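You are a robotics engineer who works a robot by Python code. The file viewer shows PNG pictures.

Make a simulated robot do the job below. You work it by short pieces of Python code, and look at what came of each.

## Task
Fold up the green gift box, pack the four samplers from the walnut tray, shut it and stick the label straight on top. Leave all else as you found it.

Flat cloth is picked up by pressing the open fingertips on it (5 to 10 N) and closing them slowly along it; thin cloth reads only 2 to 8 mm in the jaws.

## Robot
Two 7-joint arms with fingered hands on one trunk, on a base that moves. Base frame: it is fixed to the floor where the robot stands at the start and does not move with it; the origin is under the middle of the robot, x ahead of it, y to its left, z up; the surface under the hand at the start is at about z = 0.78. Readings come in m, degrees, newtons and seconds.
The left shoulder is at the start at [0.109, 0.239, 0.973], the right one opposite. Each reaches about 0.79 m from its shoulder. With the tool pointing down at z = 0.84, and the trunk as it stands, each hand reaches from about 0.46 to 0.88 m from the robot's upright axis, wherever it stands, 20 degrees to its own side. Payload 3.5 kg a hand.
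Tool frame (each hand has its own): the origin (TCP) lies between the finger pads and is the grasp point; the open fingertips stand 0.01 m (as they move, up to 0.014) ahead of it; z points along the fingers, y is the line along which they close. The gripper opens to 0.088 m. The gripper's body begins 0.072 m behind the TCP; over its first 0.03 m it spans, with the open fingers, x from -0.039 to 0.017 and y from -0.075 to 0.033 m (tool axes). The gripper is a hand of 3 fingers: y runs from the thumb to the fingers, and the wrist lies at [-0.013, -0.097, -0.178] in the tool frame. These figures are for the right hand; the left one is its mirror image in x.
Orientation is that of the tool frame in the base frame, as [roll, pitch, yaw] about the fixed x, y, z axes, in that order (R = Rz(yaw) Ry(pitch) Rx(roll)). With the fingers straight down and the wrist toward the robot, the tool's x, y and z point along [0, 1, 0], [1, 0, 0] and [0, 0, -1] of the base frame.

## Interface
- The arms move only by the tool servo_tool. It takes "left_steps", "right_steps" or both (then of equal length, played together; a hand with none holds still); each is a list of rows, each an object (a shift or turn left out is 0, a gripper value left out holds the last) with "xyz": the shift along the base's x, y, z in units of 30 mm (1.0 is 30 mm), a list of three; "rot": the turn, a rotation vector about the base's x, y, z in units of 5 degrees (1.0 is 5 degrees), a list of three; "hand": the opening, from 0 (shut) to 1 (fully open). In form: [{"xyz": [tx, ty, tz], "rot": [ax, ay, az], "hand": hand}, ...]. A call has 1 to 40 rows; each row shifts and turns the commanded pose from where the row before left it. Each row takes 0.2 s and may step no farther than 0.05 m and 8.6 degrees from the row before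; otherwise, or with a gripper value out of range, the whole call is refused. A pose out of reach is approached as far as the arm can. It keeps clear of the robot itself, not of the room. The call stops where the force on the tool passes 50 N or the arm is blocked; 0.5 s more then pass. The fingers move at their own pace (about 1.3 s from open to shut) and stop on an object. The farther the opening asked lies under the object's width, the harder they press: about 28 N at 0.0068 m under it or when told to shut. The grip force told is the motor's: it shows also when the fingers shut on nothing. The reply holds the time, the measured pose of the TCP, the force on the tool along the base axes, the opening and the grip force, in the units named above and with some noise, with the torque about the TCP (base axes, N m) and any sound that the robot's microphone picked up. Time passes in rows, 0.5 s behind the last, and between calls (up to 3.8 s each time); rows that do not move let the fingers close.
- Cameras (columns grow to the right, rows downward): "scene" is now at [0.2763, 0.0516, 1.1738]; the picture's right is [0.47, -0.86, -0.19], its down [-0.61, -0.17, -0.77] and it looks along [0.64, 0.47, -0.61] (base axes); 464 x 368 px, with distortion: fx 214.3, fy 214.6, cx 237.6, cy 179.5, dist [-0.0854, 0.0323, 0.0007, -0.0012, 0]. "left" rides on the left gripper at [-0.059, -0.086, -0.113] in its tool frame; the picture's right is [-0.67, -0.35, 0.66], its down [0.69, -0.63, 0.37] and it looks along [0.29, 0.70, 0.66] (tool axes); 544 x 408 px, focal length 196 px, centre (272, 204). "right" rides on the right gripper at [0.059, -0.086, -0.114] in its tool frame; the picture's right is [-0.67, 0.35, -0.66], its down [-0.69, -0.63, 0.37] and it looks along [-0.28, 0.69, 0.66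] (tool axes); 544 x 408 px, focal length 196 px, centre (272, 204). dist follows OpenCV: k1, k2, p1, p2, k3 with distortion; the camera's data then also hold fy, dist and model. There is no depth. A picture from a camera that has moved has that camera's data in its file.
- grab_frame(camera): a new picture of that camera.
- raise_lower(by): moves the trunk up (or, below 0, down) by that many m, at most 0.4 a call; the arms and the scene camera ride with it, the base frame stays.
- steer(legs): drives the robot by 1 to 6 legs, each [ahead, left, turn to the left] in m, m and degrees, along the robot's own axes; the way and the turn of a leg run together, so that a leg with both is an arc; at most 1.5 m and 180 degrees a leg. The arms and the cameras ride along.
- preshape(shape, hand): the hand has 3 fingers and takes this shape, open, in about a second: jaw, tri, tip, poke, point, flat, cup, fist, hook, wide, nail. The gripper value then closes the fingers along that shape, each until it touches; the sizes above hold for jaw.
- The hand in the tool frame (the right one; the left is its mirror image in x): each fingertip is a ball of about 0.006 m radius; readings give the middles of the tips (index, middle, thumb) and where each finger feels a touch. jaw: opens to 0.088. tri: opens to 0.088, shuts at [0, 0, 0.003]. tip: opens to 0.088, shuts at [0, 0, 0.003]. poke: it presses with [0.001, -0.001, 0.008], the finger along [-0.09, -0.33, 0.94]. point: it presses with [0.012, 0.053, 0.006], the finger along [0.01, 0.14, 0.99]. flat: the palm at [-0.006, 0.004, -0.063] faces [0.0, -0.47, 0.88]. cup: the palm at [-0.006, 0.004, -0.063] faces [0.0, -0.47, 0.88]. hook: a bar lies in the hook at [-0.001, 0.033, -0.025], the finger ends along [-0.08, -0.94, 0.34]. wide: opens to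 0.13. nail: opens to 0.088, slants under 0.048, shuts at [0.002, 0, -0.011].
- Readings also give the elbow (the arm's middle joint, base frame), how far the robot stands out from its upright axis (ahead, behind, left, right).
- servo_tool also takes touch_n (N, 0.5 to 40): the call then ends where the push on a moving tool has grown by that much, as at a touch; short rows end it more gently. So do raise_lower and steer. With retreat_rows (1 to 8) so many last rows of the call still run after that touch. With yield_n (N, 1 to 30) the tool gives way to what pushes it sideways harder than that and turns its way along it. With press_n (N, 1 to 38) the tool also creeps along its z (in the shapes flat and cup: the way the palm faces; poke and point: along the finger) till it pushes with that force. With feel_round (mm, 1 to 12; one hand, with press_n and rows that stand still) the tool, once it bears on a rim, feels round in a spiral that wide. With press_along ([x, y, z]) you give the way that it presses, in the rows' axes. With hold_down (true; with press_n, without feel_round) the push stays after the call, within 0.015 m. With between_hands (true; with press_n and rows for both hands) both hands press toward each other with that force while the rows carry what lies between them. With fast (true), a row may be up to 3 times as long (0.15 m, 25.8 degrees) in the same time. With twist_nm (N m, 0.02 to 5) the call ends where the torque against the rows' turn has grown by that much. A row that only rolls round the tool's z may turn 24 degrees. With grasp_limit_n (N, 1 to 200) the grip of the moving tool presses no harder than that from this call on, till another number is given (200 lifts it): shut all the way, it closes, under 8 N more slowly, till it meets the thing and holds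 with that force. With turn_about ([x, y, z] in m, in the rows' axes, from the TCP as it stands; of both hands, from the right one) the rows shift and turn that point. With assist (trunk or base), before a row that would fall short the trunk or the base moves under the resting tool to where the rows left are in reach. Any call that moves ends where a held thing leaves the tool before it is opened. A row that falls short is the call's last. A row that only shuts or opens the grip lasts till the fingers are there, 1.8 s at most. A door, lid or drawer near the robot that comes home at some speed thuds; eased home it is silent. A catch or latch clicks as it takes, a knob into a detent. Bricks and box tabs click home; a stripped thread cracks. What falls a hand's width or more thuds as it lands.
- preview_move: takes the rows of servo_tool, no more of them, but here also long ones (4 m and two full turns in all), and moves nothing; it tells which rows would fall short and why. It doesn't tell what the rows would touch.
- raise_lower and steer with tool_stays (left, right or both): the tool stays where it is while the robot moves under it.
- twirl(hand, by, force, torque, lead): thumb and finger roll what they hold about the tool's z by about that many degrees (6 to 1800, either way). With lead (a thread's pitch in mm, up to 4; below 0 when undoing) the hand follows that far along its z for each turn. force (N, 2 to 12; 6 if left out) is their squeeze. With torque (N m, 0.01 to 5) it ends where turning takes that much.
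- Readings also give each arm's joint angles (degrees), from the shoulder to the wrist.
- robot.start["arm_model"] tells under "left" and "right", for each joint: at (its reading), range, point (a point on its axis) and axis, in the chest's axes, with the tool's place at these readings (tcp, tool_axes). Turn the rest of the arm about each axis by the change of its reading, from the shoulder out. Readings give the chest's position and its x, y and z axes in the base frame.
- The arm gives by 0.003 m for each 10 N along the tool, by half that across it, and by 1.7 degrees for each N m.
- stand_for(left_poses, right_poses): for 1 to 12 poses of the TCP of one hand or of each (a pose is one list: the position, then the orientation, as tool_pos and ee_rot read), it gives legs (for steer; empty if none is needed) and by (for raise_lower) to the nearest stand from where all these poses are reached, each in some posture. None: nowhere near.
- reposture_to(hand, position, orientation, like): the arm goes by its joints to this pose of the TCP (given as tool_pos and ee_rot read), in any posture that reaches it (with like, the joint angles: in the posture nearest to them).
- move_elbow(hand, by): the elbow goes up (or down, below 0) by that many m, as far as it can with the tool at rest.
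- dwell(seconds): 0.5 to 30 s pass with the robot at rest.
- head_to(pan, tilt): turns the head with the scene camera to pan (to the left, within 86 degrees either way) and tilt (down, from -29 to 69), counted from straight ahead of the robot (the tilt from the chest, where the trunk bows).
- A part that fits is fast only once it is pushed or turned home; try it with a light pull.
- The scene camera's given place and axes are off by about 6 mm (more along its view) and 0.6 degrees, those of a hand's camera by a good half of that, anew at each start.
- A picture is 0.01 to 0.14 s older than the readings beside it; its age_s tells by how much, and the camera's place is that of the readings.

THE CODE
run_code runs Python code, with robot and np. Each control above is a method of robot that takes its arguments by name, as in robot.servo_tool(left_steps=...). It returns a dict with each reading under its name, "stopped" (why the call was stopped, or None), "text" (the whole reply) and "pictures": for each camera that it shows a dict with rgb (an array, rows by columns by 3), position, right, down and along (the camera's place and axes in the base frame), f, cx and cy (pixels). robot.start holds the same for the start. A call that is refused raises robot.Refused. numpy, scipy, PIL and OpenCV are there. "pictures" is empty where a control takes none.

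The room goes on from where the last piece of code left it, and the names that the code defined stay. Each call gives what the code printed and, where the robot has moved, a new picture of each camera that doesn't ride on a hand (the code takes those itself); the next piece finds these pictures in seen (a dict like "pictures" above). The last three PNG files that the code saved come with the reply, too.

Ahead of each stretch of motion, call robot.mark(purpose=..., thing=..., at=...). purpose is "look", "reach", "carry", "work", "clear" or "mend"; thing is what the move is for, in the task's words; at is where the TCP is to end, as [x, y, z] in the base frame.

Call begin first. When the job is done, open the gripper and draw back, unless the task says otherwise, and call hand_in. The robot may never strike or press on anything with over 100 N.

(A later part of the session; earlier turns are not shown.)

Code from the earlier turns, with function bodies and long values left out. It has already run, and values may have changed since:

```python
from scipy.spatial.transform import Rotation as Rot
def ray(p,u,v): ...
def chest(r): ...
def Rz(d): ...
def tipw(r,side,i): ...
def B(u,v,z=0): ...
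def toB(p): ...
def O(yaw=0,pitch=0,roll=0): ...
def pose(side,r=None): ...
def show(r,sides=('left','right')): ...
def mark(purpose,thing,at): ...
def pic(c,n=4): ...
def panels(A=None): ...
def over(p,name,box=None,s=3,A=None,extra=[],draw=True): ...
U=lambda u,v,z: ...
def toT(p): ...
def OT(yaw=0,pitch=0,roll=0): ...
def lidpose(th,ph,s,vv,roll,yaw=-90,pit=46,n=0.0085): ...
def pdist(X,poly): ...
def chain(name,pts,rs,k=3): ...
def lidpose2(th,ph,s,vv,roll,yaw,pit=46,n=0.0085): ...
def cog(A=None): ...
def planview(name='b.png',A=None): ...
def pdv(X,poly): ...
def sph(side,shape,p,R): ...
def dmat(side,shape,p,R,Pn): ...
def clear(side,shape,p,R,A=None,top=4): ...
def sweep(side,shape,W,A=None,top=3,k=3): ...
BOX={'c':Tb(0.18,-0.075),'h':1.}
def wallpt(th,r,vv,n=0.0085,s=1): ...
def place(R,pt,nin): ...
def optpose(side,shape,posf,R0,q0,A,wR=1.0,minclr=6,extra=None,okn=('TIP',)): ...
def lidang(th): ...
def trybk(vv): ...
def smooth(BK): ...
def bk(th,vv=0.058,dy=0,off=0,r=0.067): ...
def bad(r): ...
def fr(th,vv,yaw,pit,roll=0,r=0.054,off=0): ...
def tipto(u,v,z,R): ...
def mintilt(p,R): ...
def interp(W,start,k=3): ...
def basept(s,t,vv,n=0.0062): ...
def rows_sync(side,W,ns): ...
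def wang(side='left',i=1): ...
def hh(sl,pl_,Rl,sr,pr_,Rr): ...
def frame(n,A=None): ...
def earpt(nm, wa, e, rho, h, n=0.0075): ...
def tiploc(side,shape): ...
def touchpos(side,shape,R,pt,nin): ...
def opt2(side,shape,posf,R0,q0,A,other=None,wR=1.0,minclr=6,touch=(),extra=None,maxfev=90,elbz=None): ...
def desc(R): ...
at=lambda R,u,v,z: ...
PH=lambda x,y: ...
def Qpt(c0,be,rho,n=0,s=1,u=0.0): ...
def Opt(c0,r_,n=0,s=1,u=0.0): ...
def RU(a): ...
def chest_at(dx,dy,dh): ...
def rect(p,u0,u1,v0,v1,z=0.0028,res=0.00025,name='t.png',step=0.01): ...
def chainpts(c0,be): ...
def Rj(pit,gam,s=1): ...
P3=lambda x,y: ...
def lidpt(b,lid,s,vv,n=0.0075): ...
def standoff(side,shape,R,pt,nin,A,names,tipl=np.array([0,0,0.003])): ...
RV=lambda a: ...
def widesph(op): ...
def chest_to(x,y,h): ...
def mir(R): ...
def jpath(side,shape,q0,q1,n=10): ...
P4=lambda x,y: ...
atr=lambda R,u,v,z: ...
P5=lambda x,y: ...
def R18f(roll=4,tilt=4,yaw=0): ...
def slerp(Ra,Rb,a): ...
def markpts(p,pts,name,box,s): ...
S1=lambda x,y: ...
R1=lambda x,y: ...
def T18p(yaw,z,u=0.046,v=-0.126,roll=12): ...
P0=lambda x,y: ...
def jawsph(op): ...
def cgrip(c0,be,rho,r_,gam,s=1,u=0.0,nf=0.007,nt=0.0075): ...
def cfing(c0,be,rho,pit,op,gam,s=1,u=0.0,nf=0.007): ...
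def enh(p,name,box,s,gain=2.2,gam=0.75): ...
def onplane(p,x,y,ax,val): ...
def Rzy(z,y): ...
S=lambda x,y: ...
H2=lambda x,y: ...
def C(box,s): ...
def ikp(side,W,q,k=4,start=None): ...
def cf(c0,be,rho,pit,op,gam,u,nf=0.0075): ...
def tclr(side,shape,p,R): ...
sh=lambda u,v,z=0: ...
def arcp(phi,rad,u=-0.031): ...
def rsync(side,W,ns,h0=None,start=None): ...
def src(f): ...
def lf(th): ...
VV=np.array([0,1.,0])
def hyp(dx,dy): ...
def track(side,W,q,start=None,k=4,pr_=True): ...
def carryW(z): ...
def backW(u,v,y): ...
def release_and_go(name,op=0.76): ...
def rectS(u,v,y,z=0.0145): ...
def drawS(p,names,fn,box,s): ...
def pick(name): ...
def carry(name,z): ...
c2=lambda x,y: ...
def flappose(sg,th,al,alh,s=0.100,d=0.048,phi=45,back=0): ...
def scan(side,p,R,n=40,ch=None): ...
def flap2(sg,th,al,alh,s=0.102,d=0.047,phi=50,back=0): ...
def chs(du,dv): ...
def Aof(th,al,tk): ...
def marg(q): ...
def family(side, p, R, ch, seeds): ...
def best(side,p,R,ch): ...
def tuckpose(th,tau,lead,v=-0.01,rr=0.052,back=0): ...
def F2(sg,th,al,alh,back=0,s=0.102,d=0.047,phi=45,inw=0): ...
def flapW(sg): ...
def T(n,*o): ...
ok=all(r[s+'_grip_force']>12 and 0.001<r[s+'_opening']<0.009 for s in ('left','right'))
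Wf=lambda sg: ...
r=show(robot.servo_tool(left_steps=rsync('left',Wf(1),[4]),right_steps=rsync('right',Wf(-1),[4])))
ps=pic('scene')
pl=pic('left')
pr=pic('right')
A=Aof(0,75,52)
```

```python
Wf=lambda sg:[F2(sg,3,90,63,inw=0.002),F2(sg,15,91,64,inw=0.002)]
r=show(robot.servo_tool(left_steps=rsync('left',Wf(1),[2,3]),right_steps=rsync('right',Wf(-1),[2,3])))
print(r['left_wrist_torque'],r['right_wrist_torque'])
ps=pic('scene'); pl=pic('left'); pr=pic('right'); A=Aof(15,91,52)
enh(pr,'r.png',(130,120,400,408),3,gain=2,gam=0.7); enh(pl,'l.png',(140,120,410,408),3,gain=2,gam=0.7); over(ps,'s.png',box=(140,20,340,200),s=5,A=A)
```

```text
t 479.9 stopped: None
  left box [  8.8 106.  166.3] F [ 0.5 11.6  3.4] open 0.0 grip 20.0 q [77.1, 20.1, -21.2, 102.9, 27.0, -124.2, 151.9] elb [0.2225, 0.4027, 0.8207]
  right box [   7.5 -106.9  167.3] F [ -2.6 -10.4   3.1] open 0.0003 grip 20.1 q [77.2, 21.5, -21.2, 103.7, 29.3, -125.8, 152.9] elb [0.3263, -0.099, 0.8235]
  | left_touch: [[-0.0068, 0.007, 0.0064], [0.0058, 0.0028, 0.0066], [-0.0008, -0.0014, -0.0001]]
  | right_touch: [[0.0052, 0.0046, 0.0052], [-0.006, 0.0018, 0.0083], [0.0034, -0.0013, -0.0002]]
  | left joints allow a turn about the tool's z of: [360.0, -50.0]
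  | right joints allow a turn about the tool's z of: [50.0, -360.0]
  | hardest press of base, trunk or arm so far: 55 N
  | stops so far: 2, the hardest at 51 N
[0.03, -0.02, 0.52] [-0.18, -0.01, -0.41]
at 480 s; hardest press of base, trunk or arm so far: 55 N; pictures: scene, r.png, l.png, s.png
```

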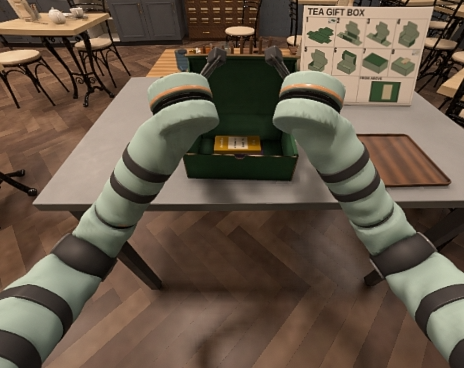

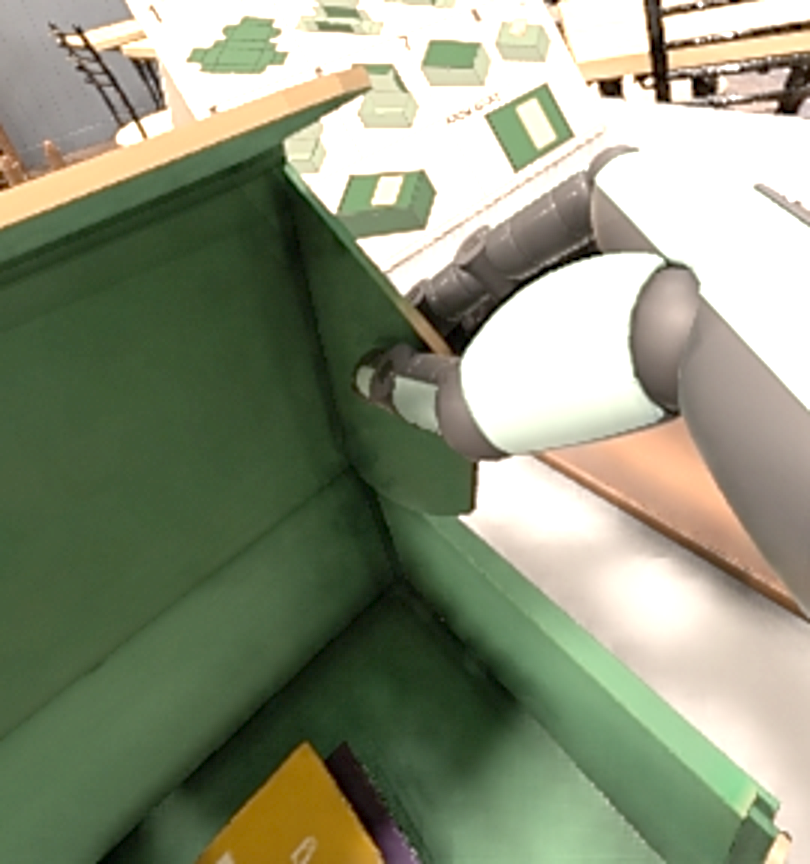

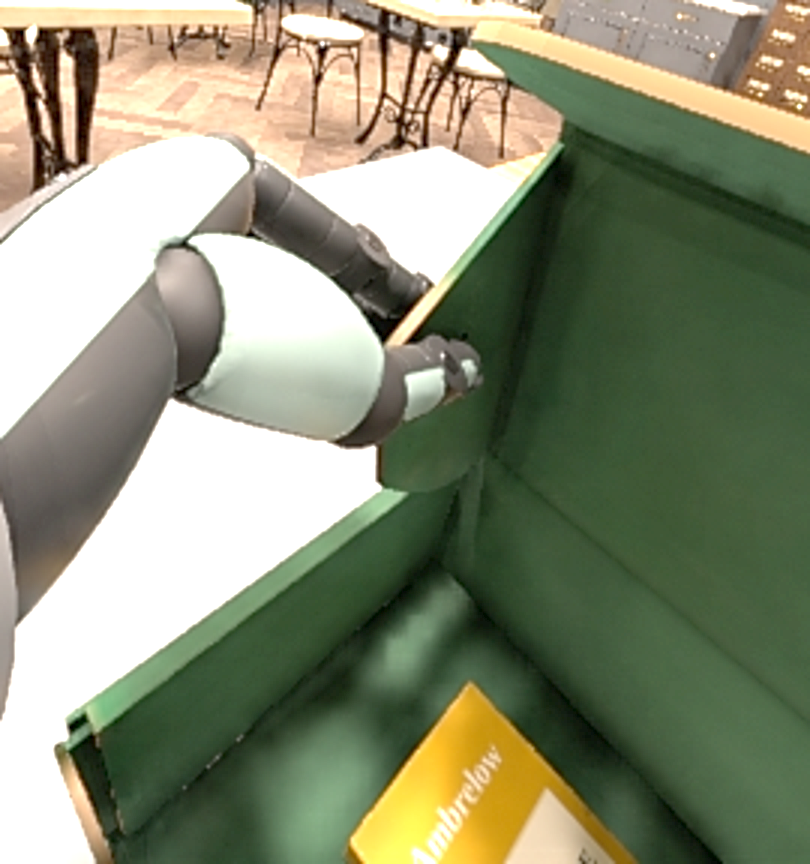

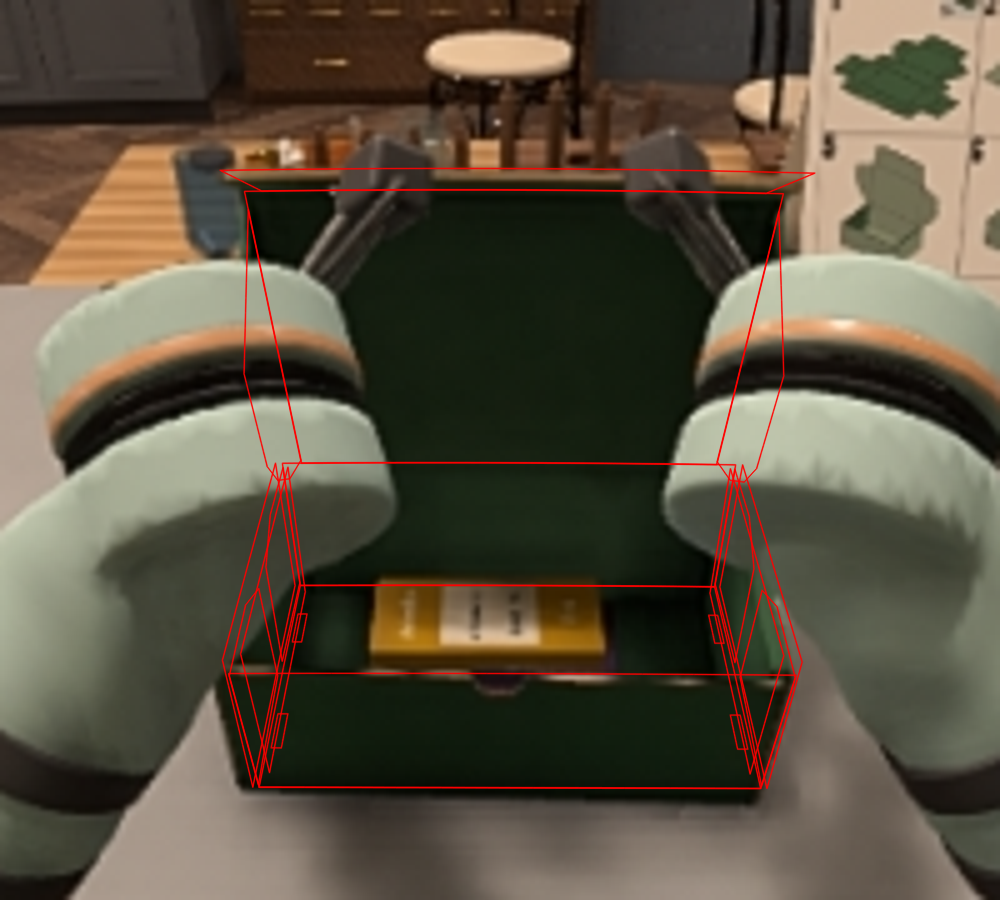

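```python
cr=C((130,120,400,408),3); cl=C((140,120,410,408),3)
def lidplane(p,xy,th,s):
    H,S,N=lf(th); H=H+[0.001,0,0]; d=Rz(BOX['h']).T@ray(p,*xy); o=toB(p['position']); t=(s-(o-H)@S)/(d@S); X=o+t*d
    return np.round(X*1000,1),round((X-H)@N*1000,1)
for nm,p,c_,corner,root,w1,w2,wo in (('R',pr,cr,(472,513),(350,467),(430,520),(737,820),(757,783)),('L',pl,cl,(381,485),(487,455),(410,495),(103,730),(82,707))):
    print(nm,'corner',lidplane(p,c_(*corner),15,0.066),'root',onplane(p,*c_(*root),2,0.081),'wall',onplane(p,*c_(*w1),2,0.080),onplane(p,*c_(*w2),2,0.080),onplane(p,*c_(*wo),2,0.080))
for s in ('left','right'): print([np.round(toB(tipw(r,s,i))*1000,1) for i in range(3)])
```

```text
R corner (array([  -7. , -107.7,  124.3]), np.float64(71.3)) root [  70.  -108.3   81. ] wall [  28.2 -113.8   80. ] [ -81.1 -108.4   80. ] [ -81.5 -117.9   80. ]
L corner (array([ -0.5, 106.7, 126. ]), np.float64(64.6)) root [ 74.6 108.3  81. ] wall [ 36.1 116.2  80. ] [-73.6 119.8  80. ] [-75.3 127.7  80. ]
[array([ 19.1, 111. , 169.1]), array([  9.6, 112.9, 158.2]), array([ 10. , 100.6, 167.5])]
[array([  15.3, -110.4,  169.2]), array([   7.3, -112.1,  158.8]), array([   9.7, -100.5,  170.2])]
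at 480 s; hardest press of base, trunk or arm so far: 55 N; pictures: none, as the robot has not moved
```

```python
mark('work','gift box lid',F2(-1,48,92,69)[0])
AH={1:66,-1:70}
def FW(sg,th,back=0):
    p,R=F2(sg,th,92,AH[sg],inw=0.002,back=back); return p+U(0,0.001,0),R
stt=lambda sg:F2(sg,15,91,64,inw=0.002)
L=rsync('left',[FW(1,22),FW(1,33)],[2,2],start=stt(1)); Rr=rsync('right',[FW(-1,22),FW(-1,33)],[2,2],start=stt(-1))
L2=rsync('left',[FW(1,48)],[3],start=FW(1,33)); R2_=rsync('right',[FW(-1,48)],[3],start=FW(-1,33))
pv=robot.preview_move(left_steps=L+L2,right_steps=Rr+R2_); print(pv['text'][:200]); print(hh(0.02,*FW(1,48),0.02,*FW(-1,48)))
if pv['text'].startswith('every row'):
    r=show(robot.servo_tool(left_steps=L,right_steps=Rr))
    print(r['left_wrist_torque'],r['right_wrist_torque'])
    ps=pic('scene'); pl=pic('left'); pr=pic('right')
    enh(pr,'r.png',(130,120,400,408),3,gain=2,gam=0.7); enh(pl,'l.png',(140,120,410,408),3,gain=2,gam=0.7)
```

```text
every row is in reach
left fingertips at the last pose, as now bent (base frame): [[0.524, 0.309, 0.899], [0.521, 0.31, 0.884], [0.52, 0.298, 0.893]]
right fingertips at the last pose, as now bent (ba
wrist~wrist:20
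t 481.2 stopped: None
  left box [-13.3 105.  137.9] F [0.3 9.  1. ] open 0.0 grip 19.9 q [64.5, 20.7, -28.7, 110.2, -1.7, -106.0, 155.6] elb [0.1833, 0.4144, 0.7663]
  right box [ -15.5 -105.5  140. ] F [-1.5 -9.1  3.1] open 0.0002 grip 20.0 q [64.4, 17.5, -26.6, 109.5, -3.4, -109.0, 157.0] elb [0.282, -0.1075, 0.7617]
  | left_touch: [[-0.0058, 0.0073, 0.0056], [0.0055, 0.002, 0.0063], [0.0005, -0.0012, -0.0002]]
  | right_touch: [[0.0082, 0.005, 0.0041], [-0.0057, 0.0022, 0.0071], [0.0028, -0.0013, 0.0006]]
  | left joints allow a turn about the tool's z of: [210.0, -60.0]
  | right joints allow a turn about the tool's z of: [50.0, -360.0]
  | hardest press of base, trunk or arm so far: 55 N
  | stops so far: 2, the hardest at 51 N
[-0.12, -0.07, 0.38] [0.06, 0.03, -0.32]
at 481 s; hardest press of base, trunk or arm so far: 55 N; pictures: scene, r.png, l.png
```

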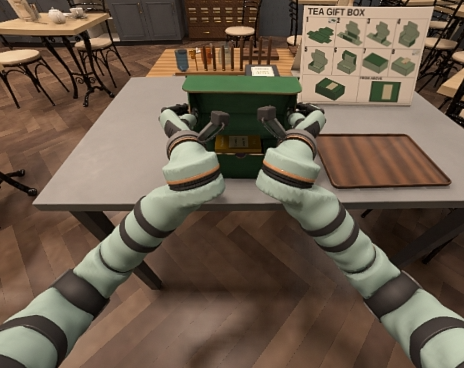

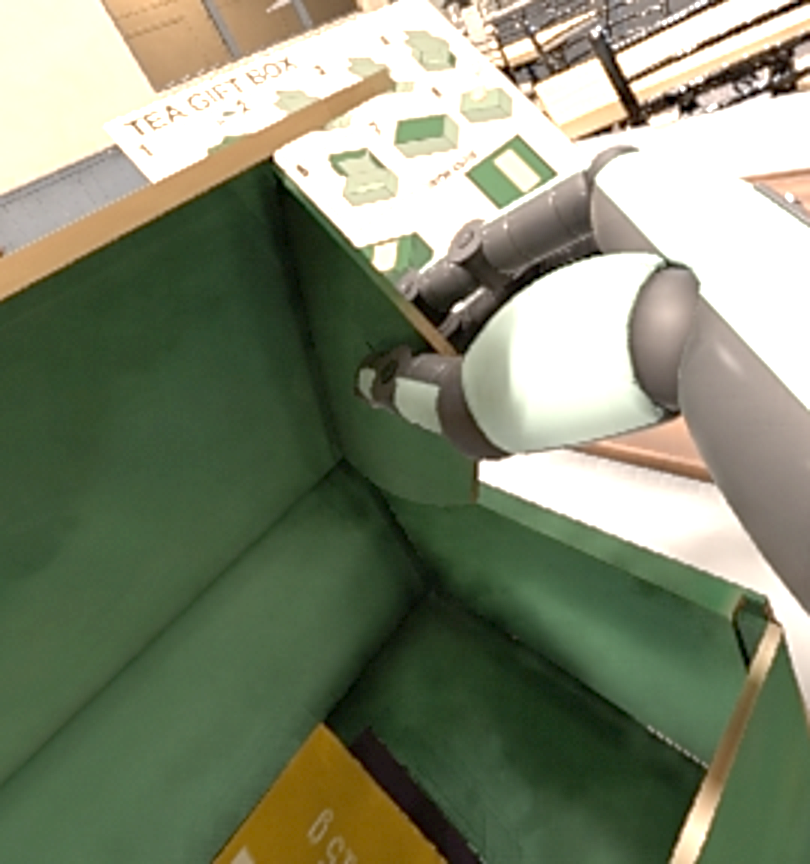

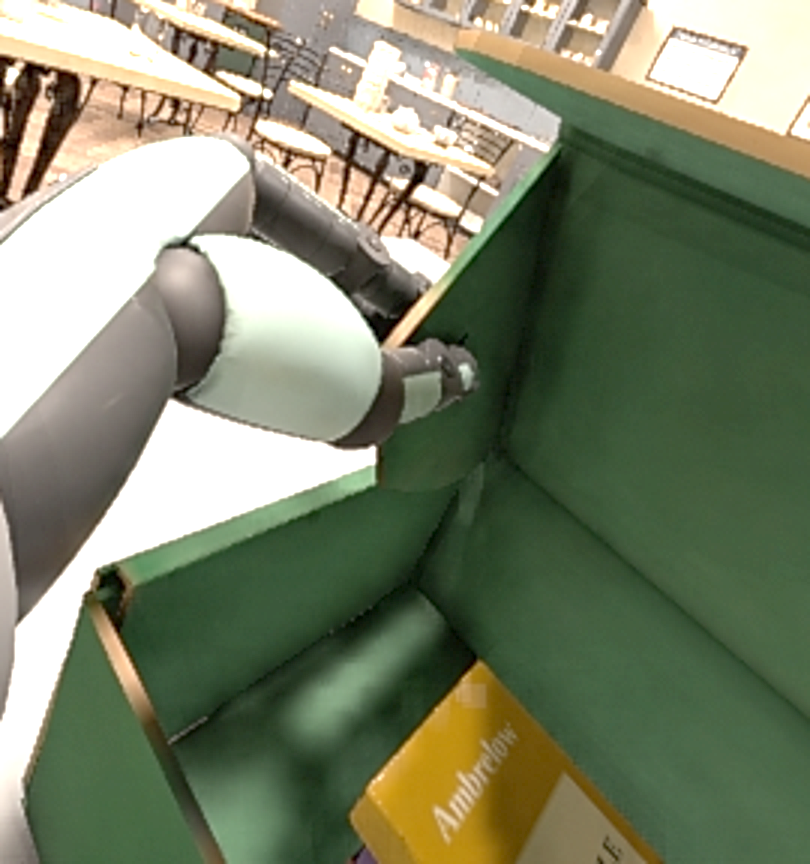

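```python
for sg,s in ((1,'left'),(-1,'right')):
    nm,out=dmat(s,0.02,*FW(sg,50),panels(Aof(50,92,52))); print(s,{k:(nm[d.argmin()],round(d.min())) for k,d in out.items() if k in ('f','il','ir','ol','or','table','tk')})
L2=rsync('left',[FW(1,42),FW(1,50)],[2,2],start=FW(1,33)); R2_=rsync('right',[FW(-1,42),FW(-1,50)],[2,2],start=FW(-1,33))
r=show(robot.servo_tool(left_steps=L2,right_steps=R2_))
print(r['left_wrist_torque'],r['right_wrist_torque'])
ps=pic('scene'); pl=pic('left'); pr=pic('right')
enh(pr,'r.png',(0,0,544,408),2,gain=2,gam=0.7); enh(pl,'l.png',(0,0,544,408),2,gain=2,gam=0.7); over(ps,'s.png',box=(140,50,340,230),s=5,A=Aof(50,92,52))
```

```text
left {'f': ('thb2', 14), 'tk': ('thbroot', 41), 'ol': ('mid0', 16), 'il': ('midTIP', 16), 'or': ('cam', 169), 'ir': ('cam', 165), 'table': ('flange', 34)}
right {'f': ('thb2', 14), 'tk': ('thbroot', 41), 'ol': ('cam', 162), 'il': ('cam', 158), 'or': ('mid0', 16), 'ir': ('midTIP', 15), 'table': ('flange', 34)}
t 482.5 stopped: None
  left box [-28.2 106.1 107.2] F [-0.2 10.   0. ] open 0.0 grip 20.0 q [54.0, 20.0, -33.1, 106.6, -33.5, -86.4, 166.2] elb [0.134, 0.4147, 0.7307]
  right box [ -27.6 -104.9  109.3] F [-0.2 -9.   1.8] open 0.0002 grip 20.4 q [53.9, 16.9, -31.3, 106.1, -33.8, -89.3, 167.5] elb [0.2387, -0.1272, 0.7234]
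  | left_touch: [[-0.006, 0.007, 0.0051], [0.0077, 0.0021, 0.0053], [0.0014, -0.001, 0.0014]]
  | right_touch: [[0.0086, 0.0065, 0.0056], [-0.0055, 0.0015, 0.0076], [0.0023, -0.0007, 0.0007]]
  | left joints allow a turn about the tool's z of: [360.0, -60.0]
  | right joints allow a turn about the tool's z of: [50.0, -360.0]
  | hardest press of base, trunk or arm so far: 55 N
  | stops so far: 2, the hardest at 51 N
[-0.25, -0.08, 0.33] [0.19, 0.01, -0.27]
at 482 s; hardest press of base, trunk or arm so far: 55 N; pictures: scene, r.png, l.png, s.png
```

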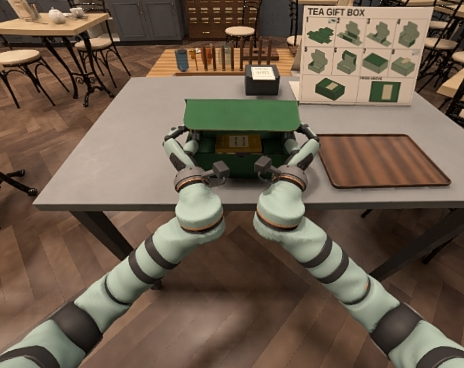

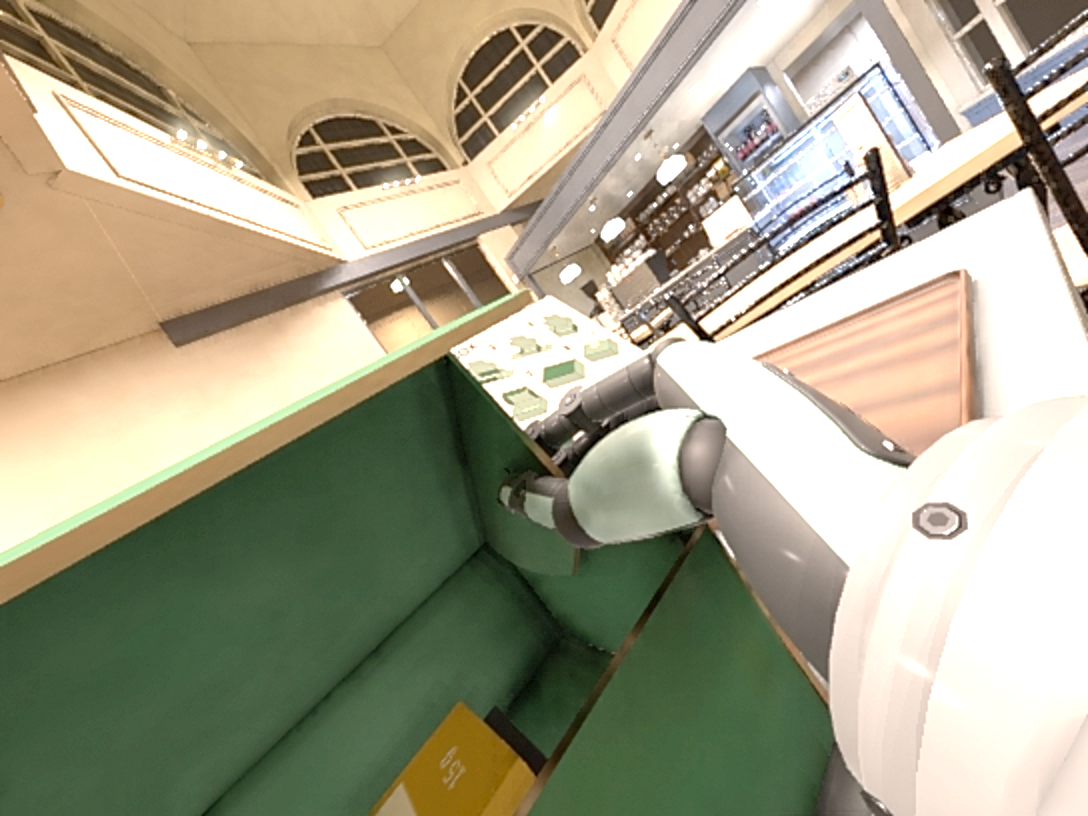

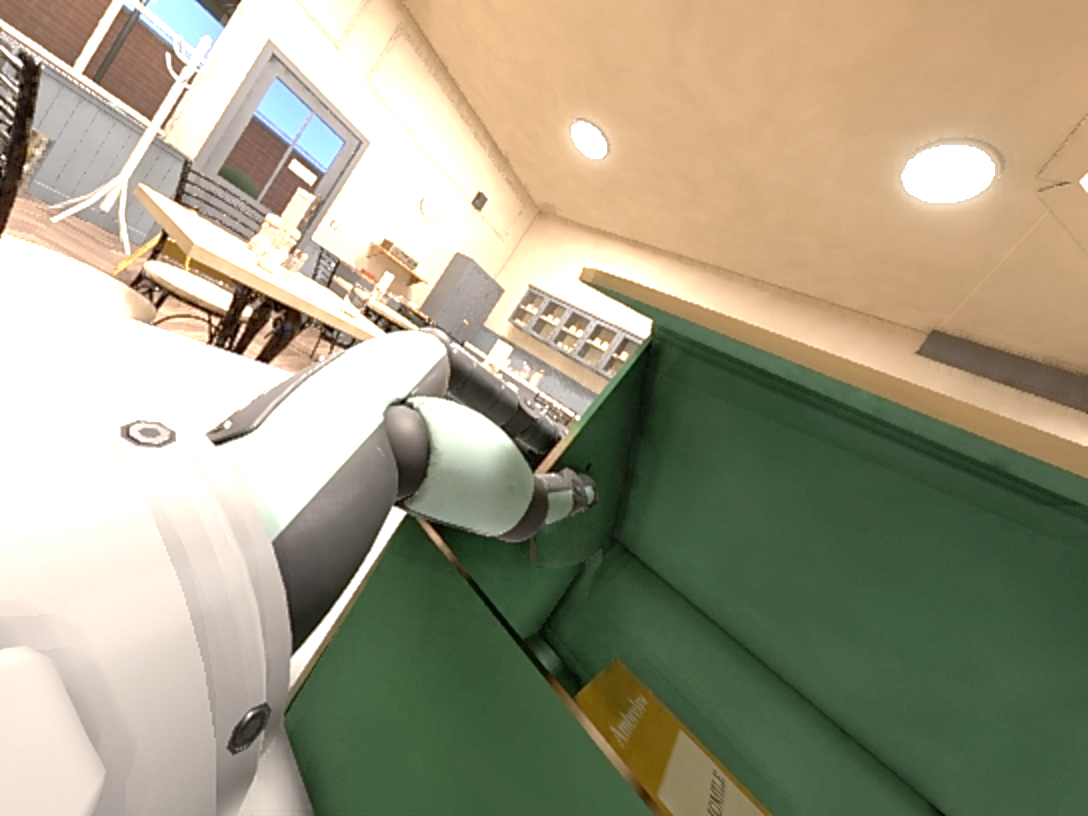

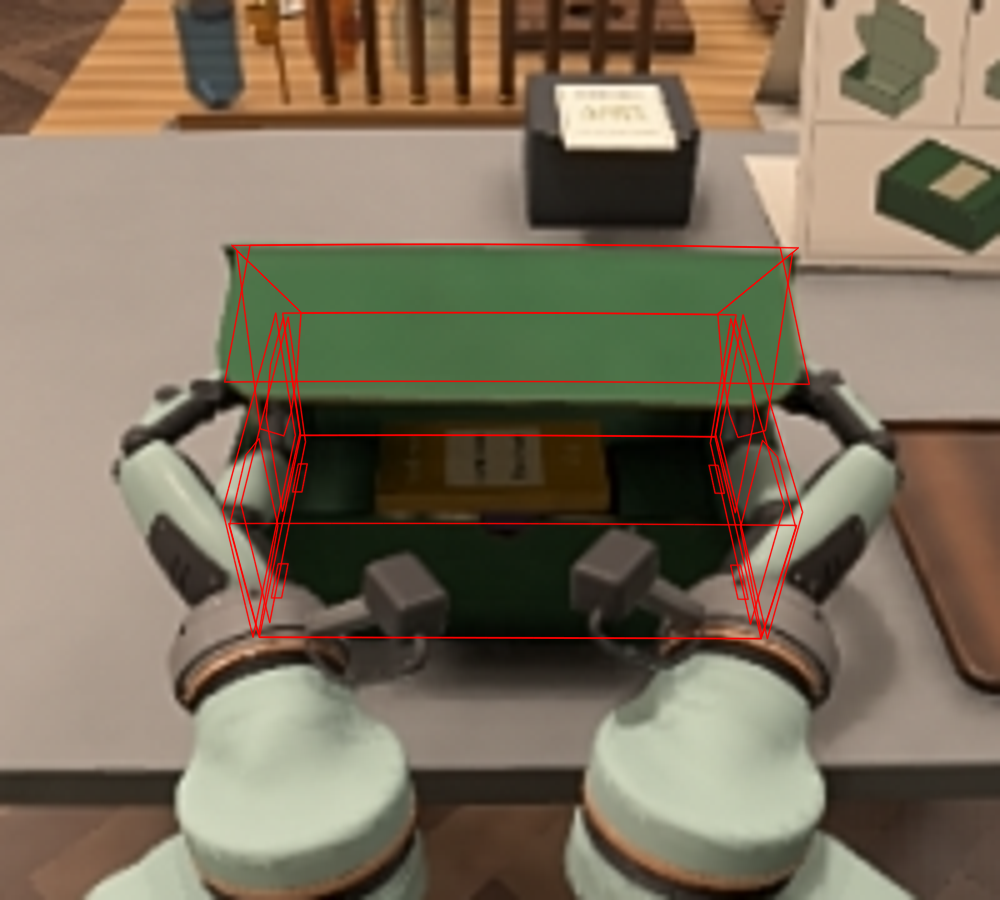

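```python
ch_=chest(r)
def cgrip(th,tau,sf=0.117,rt=0.050,v=0.0,lift=0,nf=0.007,nt=0.008):
    H,S,N=lf(th); H=H+[0.001,0,0]; t=np.radians(th+tau); Tk=np.array([-np.sin(t),0,np.cos(t)]); Nt=np.array([-np.cos(t),0,-np.sin(t)])
    f=H+sf*S-nf*N; tb=H+0.151*S+rt*Tk-nt*Nt; y=f-tb; D_=np.linalg.norm(y); pit=np.degrees(np.arctan2(y[2],y[0])); R=O(0,pit)
    return B(*((f+tb)/2+v*VV))-R[:,2]*(0.003+lift),R,(D_-0.0125)/0.088
for a in [(50,55),(52,75),(54,95),(56,115),(62,115),(68,113)]:
    p,R,h=cgrip(*a); print(a,np.round(toB(p)*1000),desc(R),round(h,2),clear('right',h,p,R,Aof(a[0],88,a[1]),top=8))
p0,R0=FW(-1,50)
g=cgrip(50,55)
WR=[(p0+U(0,-0.003,0.001),R0,0.33),(FW(-1,50,back=0.05)[0]+U(0,-0.008,0.006),R0,0.35),(B(-0.095,-0.185,0.165),slerp(R0,g[1],0.3),0.5),(B(-0.07,-0.13,0.24),slerp(R0,g[1],0.7),0.7),(g[0]+[0,0,0.045],g[1],g[2])]
print(np.degrees(Rot.from_matrix(g[1]@R0.T).magnitude()))
sweep('right',0.4,WR,A=Aof(50,88,55),top=3,k=3)
pl_,Rl=F2(1,50,92,76,inw=0.002)
for w in WR+[g]: print(hh(0.02,pl_,Rl,w[2],w[0],w[1]))
```

```text
(50, 55) [-46.   0. 168.] z[-0.14  0.   -0.99] y[ 0.99 -0.   -0.14] 0.79 idxTIP-lid:-0 midTIP-lid:-0 thbTIP-tk:2 mid0-lid:4 idx0-lid:5 thb0-tk:7 mid1-lid:14 idx1-lid:15
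(52, 75) [-47.   0. 155.] z[ 0.11  0.   -0.99] y[0.99 0.   0.11] 0.72 idxTIP-lid:-0 midTIP-lid:-0 thbTIP-tk:2 mid0-lid:4 idx0-lid:4 thb0-tk:7 mid1-lid:13 idx1-lid:13
(54, 95) [-45.   0. 144.] z[ 0.36 -0.   -0.93] y[0.93 0.   0.36] 0.64 idxTIP-lid:-0 midTIP-lid:-0 thbTIP-tk:3 mid0-lid:4 idx0-lid:4 thb0-tk:7 mid1-lid:11 idx1-lid:12
(56, 115) [-40.   0. 135.] z[ 0.59  0.   -0.81] y[0.81 0.   0.59] 0.53 idxTIP-lid:-0 midTIP-lid:-0 mid0-lid:3 thbTIP-tk:3 idx0-lid:3 thb0-tk:7 mid1-lid:9 idx1-lid:10
(62, 115) [-45.   0. 122.] z[ 0.67 -0.   -0.74] y[0.74 0.   0.67] 0.53 idxTIP-lid:-0 midTIP-lid:-0 mid0-lid:3 thbTIP-tk:3 idx0-lid:3 thb0-tk:7 mid1-lid:9 idx1-lid:10
(68, 113) [-50.  -0. 109.] z[ 0.73 -0.   -0.69] y[ 0.69 -0.    0.73] 0.54 idxTIP-lid:-0 midTIP-lid:-0 thbTIP-tk:3 mid0-lid:3 idx0-lid:3 thb0-tk:8 thb0-f:8 thbTIP-f:10
112.46713563025216
0 0.33 [ 54  17 -31 105 -34 -89 168] e0.000 elb [-0.24 -0.73 -0.05] idxTIP-dr:10 idx0-dr:13 midTIP-dr:14
0 0.67 [ 54  17 -31 105 -34 -89 168] e0.000 elb [-0.24 -0.73 -0.05] idxTIP-dr:11 idx0-dr:14 midTIP-dr:14
0 1.0 [ 54  17 -32 105 -34 -89 168] e0.000 elb [-0.24 -0.73 -0.05] idxTIP-dr:11 idx0-dr:14 midTIP-dr:14
1 0.33 [ 52  18 -32 109 -34 -90 167] e0.000 elb [-0.25 -0.74 -0.06] thb0-dr:13 thbTIP-dr:14 thb1-f:15
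1 0.67 [ 50  18 -32 113 -34 -91 166] e0.000 elb [-0.26 -0.74 -0.07] thbTIP-dr:12 thb0-dr:16 thb1-f:18
1 1.0 [ 47  19 -32 117 -34 -92 165] e0.000 elb [-0.27 -0.75 -0.07] thb0-f:20 thbTIP-f:21 thbTIP-ir:22
2 0.33 [ 47  25 -27 127 -17 -92 149] e0.000 elb [-0.27 -0.78 -0.06] thb1-tk:34 thb0-tk:35 thbTIP-or:35
2 0.67 [ 48  30 -19 133   3 -96 135] e0.000 elb [-0.26 -0.8  -0.05] thb0-tk:41 thbTIP-tk:41 thb1-tk:44
2 1.0 [  51   33   -9  137   26 -104  124] e0.000 elb [-0.24 -0.82 -0.03] thbTIP-tk:59 thb0-tk:61 thb1-tk:66
3 0.33 [  64   32   -5  131   49 -121  118] e0.000 elb [-0.19 -0.8   0.01] thbTIP-tk:48 thb0-tk:52 thb1-tk:59
3 0.67 [  76   29   -3  122   71 -141  117] e0.000 elb [-0.15 -0.77  0.06] thbTIP-tk:51 thb0-tk:56 idxTIP-lid:62
3 1.0 [  89   29   -4  108   94 -159  124] e0.000 elb [-0.12 -0.75  0.12] thbTIP-tk:66 idxTIP-lid:66 midTIP-lid:67
4 0.33 [  96   27  -12   97  100 -162  125] e0.000 elb [-0.11 -0.72  0.15] midTIP-lid:46 midTIP-tk:46 idxTIP-lid:50
4 0.67 [ 103   22  -17   83  102 -162  120] e0.000 elb [-0.11 -0.69  0.18] midTIP-lid:36 midTIP-tk:36 idxTIP-lid:37
4 1.0 [ 110   13  -15   64   93 -159  107] e0.000 elb [-0.12 -0.63  0.2 ] idxTIP-tk:27 midTIP-tk:27 idxTIP-lid:27
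wrist~wrist:-6
wrist~wrist:22
cam~cam:149
cam~thbTIP:150
cam~thbTIP:81
cam~thbTIP:57
at 482 s; hardest press of base, trunk or arm so far: 55 N; pictures: none, as the robot has not moved
```

```python
Wall=WR+[g]+[cgrip(*a) for a in [(52,75),(54,95),(56,115),(62,115),(68,113)]]
rows=rsync('right',Wall,[1,3,4,5,4,2,2,2,2,2,2],start=(p0,R0))
Lh=rsync('left',[FW(1,50),(F2(1,50,92,74,inw=0.001)[0]+U(0,0.001,0),F2(1,50,92,74)[1])],[2,3],start=FW(1,50))
pv=robot.preview_move(left_steps=Lh+[{}]*(len(rows)-len(Lh)),right_steps=rows); print(pv['text'][:900])
```

```text
every row is in reach
left fingertips at the last pose, as now bent (base frame): [[0.522, 0.311, 0.895], [0.519, 0.311, 0.88], [0.519, 0.299, 0.886]]
right fingertips at the last pose, as now bent (base frame): [[0.522, 0.209, 0.893], [0.522, 0.193, 0.89], [0.513, 0.203, 0.885]]
at 482 s; hardest press of base, trunk or arm so far: 55 N; pictures: scene
```

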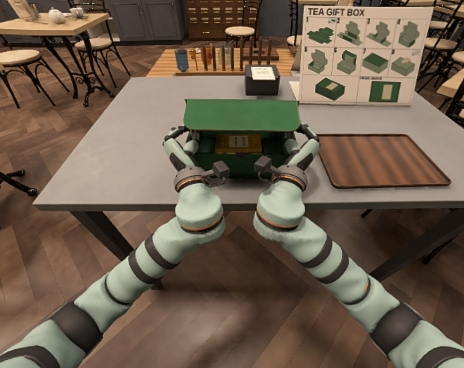

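```python
mark('clear','gift box dust flap',WR[1][0])
rows=[{'hand':0.33}]+rsync('right',WR[1:2],[3],h0=0.33,start=(p0,R0))
Lh=[{}]+rsync('left',[(F2(1,50,92,73,inw=0.001)[0]+U(0,0.001,0),F2(1,50,92,73)[1])],[3],start=FW(1,50))
r=show(robot.servo_tool(left_steps=Lh,right_steps=rows)); print(r['left_wrist_torque'])
ps=pic('scene'); pl=pic('left'); pr=pic('right')
enh(pr,'r.png',(0,100,400,408),2,gain=2,gam=0.7); enh(pl,'l.png',(144,100,544,408),2,gain=2,gam=0.7); over(ps,'s.png',box=(140,50,340,230),s=5,A=Aof(50,92,55))
```

```text
t 484.9 stopped: None
  left box [-26.7 103.3 107.5] F [-0.2 -0.2  3. ] open 0.0 grip 20.3 q [53.2, 12.1, -29.3, 103.9, -38.3, -87.2, 167.3] elb [0.1347, 0.3764, 0.716]
  right box [ -76.1 -121.2  112.6] F [-0.3 -0.4 -0.6] open 0.0287 grip 0.1 q [43.7, 12.3, -27.0, 118.0, -39.6, -82.9, 155.9] elb [0.1913, -0.1248, 0.6928]
  | left_touch: [[-0.0056, 0.0019, 0.005], [0.0077, -0.0014, 0.0018], [0.0013, -0.003, 0.0014]]
  | left joints allow a turn about the tool's z of: [360.0, -50.0]
  | right joints allow a turn about the tool's z of: [40.0, -360.0]
  | hardest press of base, trunk or arm so far: 55 N
  | stops so far: 2, the hardest at 51 N
[-0.1, 0.01, 0.04]
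at 485 s; hardest press of base, trunk or arm so far: 55 N; pictures: scene, r.png, l.png, s.png
```

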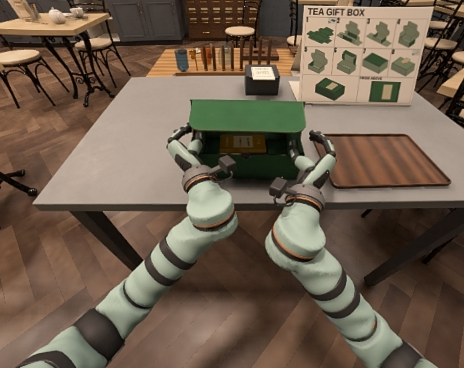

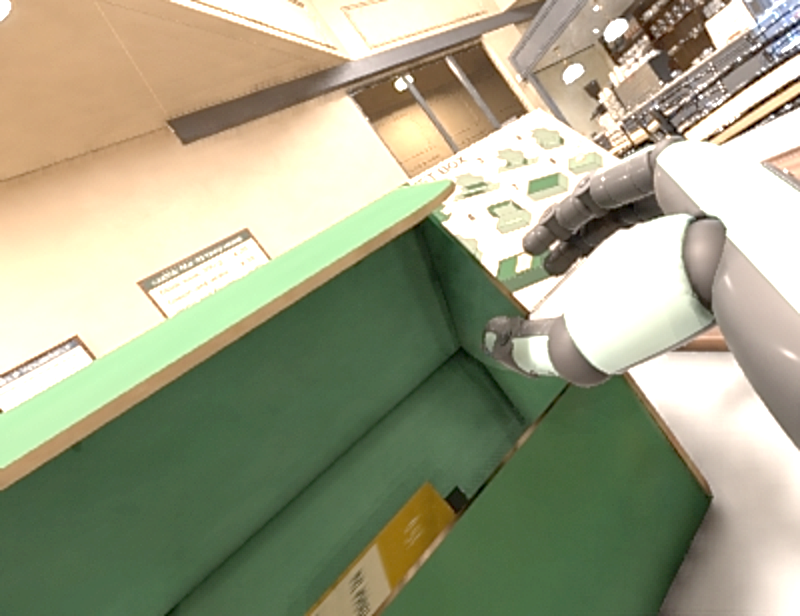

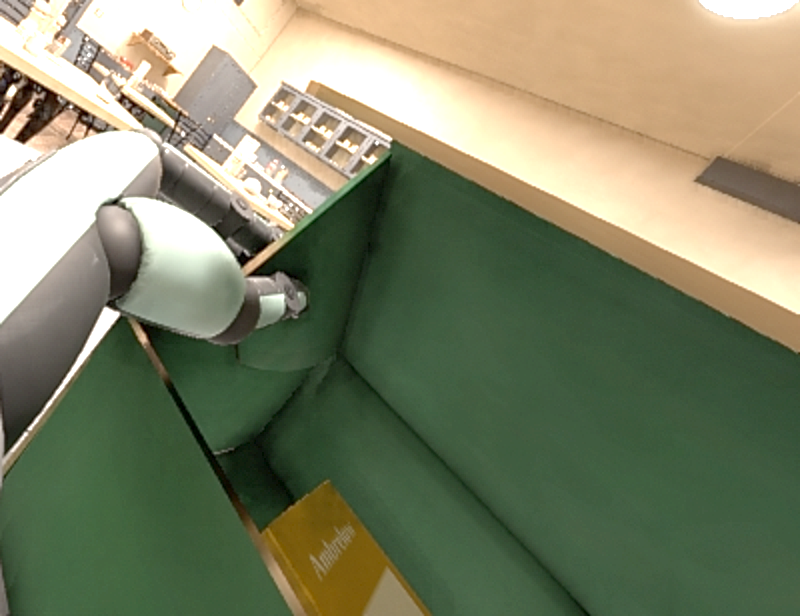

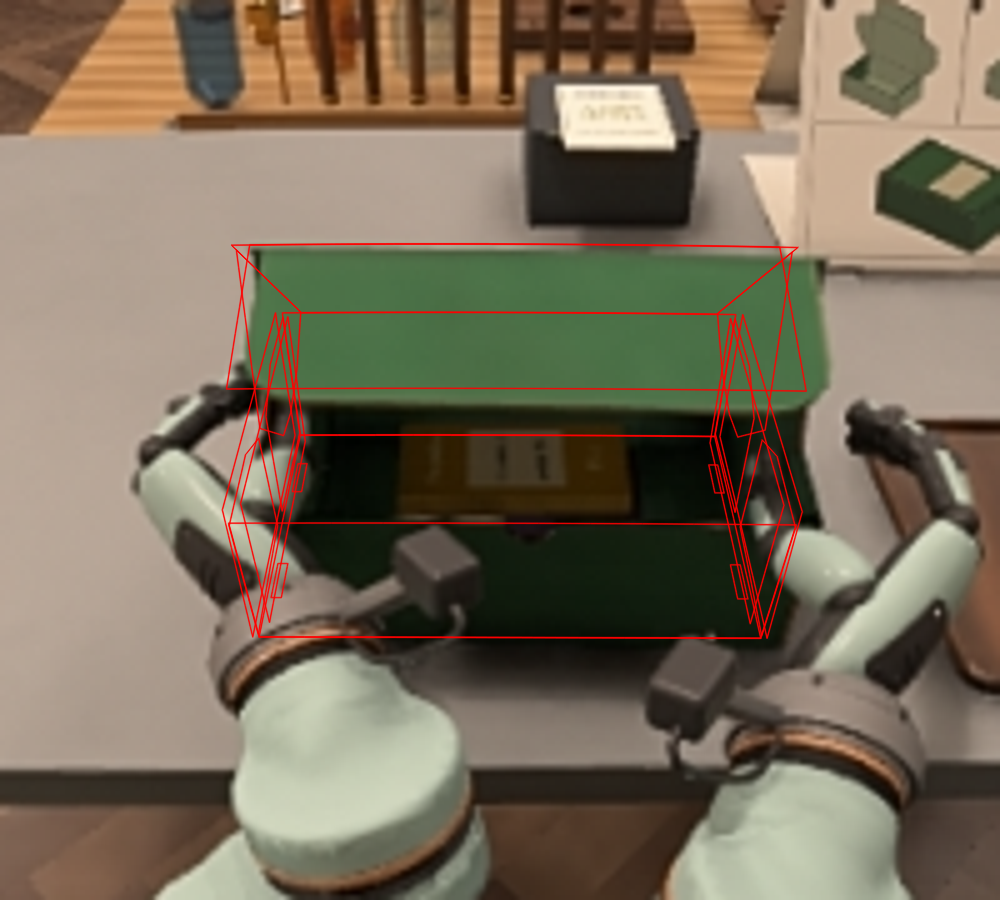

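```python
cs=C((140,50,340,230),5); cr=C((0,100,400,408),2); cl=C((144,100,544,408),2)
T('creaseL',(ps,*cs(250,250)),(pl,*cl(392,143)))
T('creaseR',(ps,*cs(826,260)),(pr,*cr(420,215)))
print('FRfoot',onplane(pr,*cr(712,497),2,0.0),onplane(ps,*cs(782,648),2,0))
print('FRtop',onplane(ps,*cs(822,525),2,0.078))
print('hingeR',onplane(pr,*cr(462,347),2,0.079),'hingeL',onplane(pl,*cl(340,355),2,0.079))
print('crease from scene', [lidplane(ps,cs(*a),50,0.152) for a in [(250,250),(826,260)]])
for a in [(310,402),(550,408),(790,409)]:
    print([onplane(ps,*cs(*a),2,z) for z in (0.15,0.156)])
for a in [(0,478),(300,290),(440,195)]:
    print('r',[onplane(pr,*cr(*a),2,z) for z in (0.15,0.156)])
for a in [(400,130),(800,330)]:
    print('l',[onplane(pl,*cl(*a),2,z) for z in (0.15,0.156)])
print(np.round(toB(pr['position'])*1000),np.round(toB(pl['position'])*1000))
```

```text
creaseL [-35.1 101.3 173.6] [[-0.2, 0.1], [0.6, 0.2]]
creaseR [ -19.8 -124.2  163.1] [[-0.7, -0.1], [1.2, -0.8]]
FRfoot [ -81.1 -129.4    0. ] [ -82.2 -128.4   -0. ]
FRtop [ -83.6 -129.3   78. ]
hingeR [  72.9 -122.    79. ] hingeL [80.8 97.2 79. ]
crease from scene [(array([-38.4, 100.1, 175.5]), np.float64(1.5)), (array([ -40.1, -118.8,  173.6]), np.float64(4.1))]
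[array([-101. ,   72.7,  150. ]), array([-109.6,   71. ,  156. ])]
[array([-104.5,  -12.1,  150. ]), array([-113. ,  -11.5,  156. ])]
[array([-103.8,  -97.2,  150. ]), array([-112.3,  -94.4,  156. ])]
r [array([-148.4,  -32. ,  150. ]), array([-91. ,  -7.8, 156. ])]
r [array([-147.9,  -60.1,  150. ]), array([-90.1, -61.8, 156. ])]
r [array([-156.1,  -80.9,  150. ]), array([-105.9, -101.7,  156. ])]
l [array([-125.5,   57.2,  150. ]), array([-106.7,   66.6,  156. ])]
l [array([-126.5,   27.9,  150. ]), array([-108.2,   23. ,  156. ])]
[-211.  -58.  143.] [-164.   38.  138.]
at 485 s; hardest press of base, trunk or arm so far: 55 N; pictures: none, as the robot has not moved
```

```python
BOX['c']=B(-0.0015,-0.0095,0); BOX['h']-=1.2; ch_=chest(r)
g=cgrip(51,55); p0,R0=pose('right')
WR2=[(B(-0.10,-0.18,0.155),slerp(R0,g[1],0.28),0.5),(B(-0.075,-0.135,0.24),slerp(R0,g[1],0.68),0.7),(g[0]+[0,0,0.042],g[1],g[2])]
sweep('right',0.5,WR2,A=Aof(51,88,55),top=2,k=3)
mark('reach','gift box lid',g[0])
rows=rsync('right',WR2,[4,6,5])
r=show(robot.servo_tool(right_steps=rows))
ps=pic('scene'); pl=pic('left'); pr=pic('right'); A=Aof(51,88,55)
over(pr,'r.png',s=2,A=A); over(ps,'s.png',box=(140,20,340,230),s=4,A=A)
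```

```text
0 0.33 [ 43  17 -22 127 -23 -84 139] e0.000 elb [-0.29 -0.75 -0.08] thb1-tk:30 thb0-tk:30
0 0.67 [ 44  21 -15 134  -3 -90 125] e0.000 elb [-0.28 -0.77 -0.07] thbTIP-tk:35 thb0-tk:35
0 1.0 [  47   24   -6  139   18 -100  115] e0.000 elb [-0.26 -0.78 -0.06] thbTIP-tk:53 thb0-tk:55
1 0.33 [  60   21    1  134   42 -121  108] e0.000 elb [-0.2  -0.75 -0.02] thbTIP-tk:43 thb0-tk:47
1 0.67 [  74   15    7  125   61 -146  107] e0.000 elb [-0.16 -0.71  0.03] thbTIP-tk:50 thb0-tk:56
1 1.0 [  87   30   -3  112   96 -162  128] e0.000 elb [-0.13 -0.76  0.11] thbTIP-tk:70 idxTIP-lid:72
2 0.33 [  94   30  -13  101  102 -162  129] e0.000 elb [-0.12 -0.74  0.14] midTIP-lid:47 midTIP-tk:47
2 0.67 [ 101   25  -19   87  104 -162  123] e0.000 elb [-0.11 -0.7   0.17] midTIP-lid:35 midTIP-tk:35
2 1.0 [ 108   15  -18   68   98 -161  112] e0.000 elb [-0.11 -0.64  0.2 ] idxTIP-lid:26 midTIP-lid:26
t 488.6 stopped: None
  left box [-29.  110.8 106.2] F [0.7 0.7 1.7] open 0.0 grip 20.1 q [53.3, 12.1, -29.3, 104.2, -38.3, -87.4, 167.1] elb [0.1332, 0.3748, 0.7181]
  right box [-47.9  -0.3 206.7] F [0.  0.  0.4] open 0.0702 grip 0.1 q [113.5, 27.1, -37.1, 70.6, 105.9, -143.1, 108.8] elb [0.36, -0.0568, 1.0159]
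  | left_touch: [[-0.0066, 0.003, 0.0049], [0.0068, -0.0012, 0.0024], [0.0008, -0.0038, 0.0019]]
  | right joints allow a turn about the tool's z of: [60.0, -90.0]
  | hardest press of base, trunk or arm so far: 55 N
  | stops so far: 2, the hardest at 51 N
at 489 s; hardest press of base, trunk or arm so far: 55 N; pictures: scene, r.png, s.png
```

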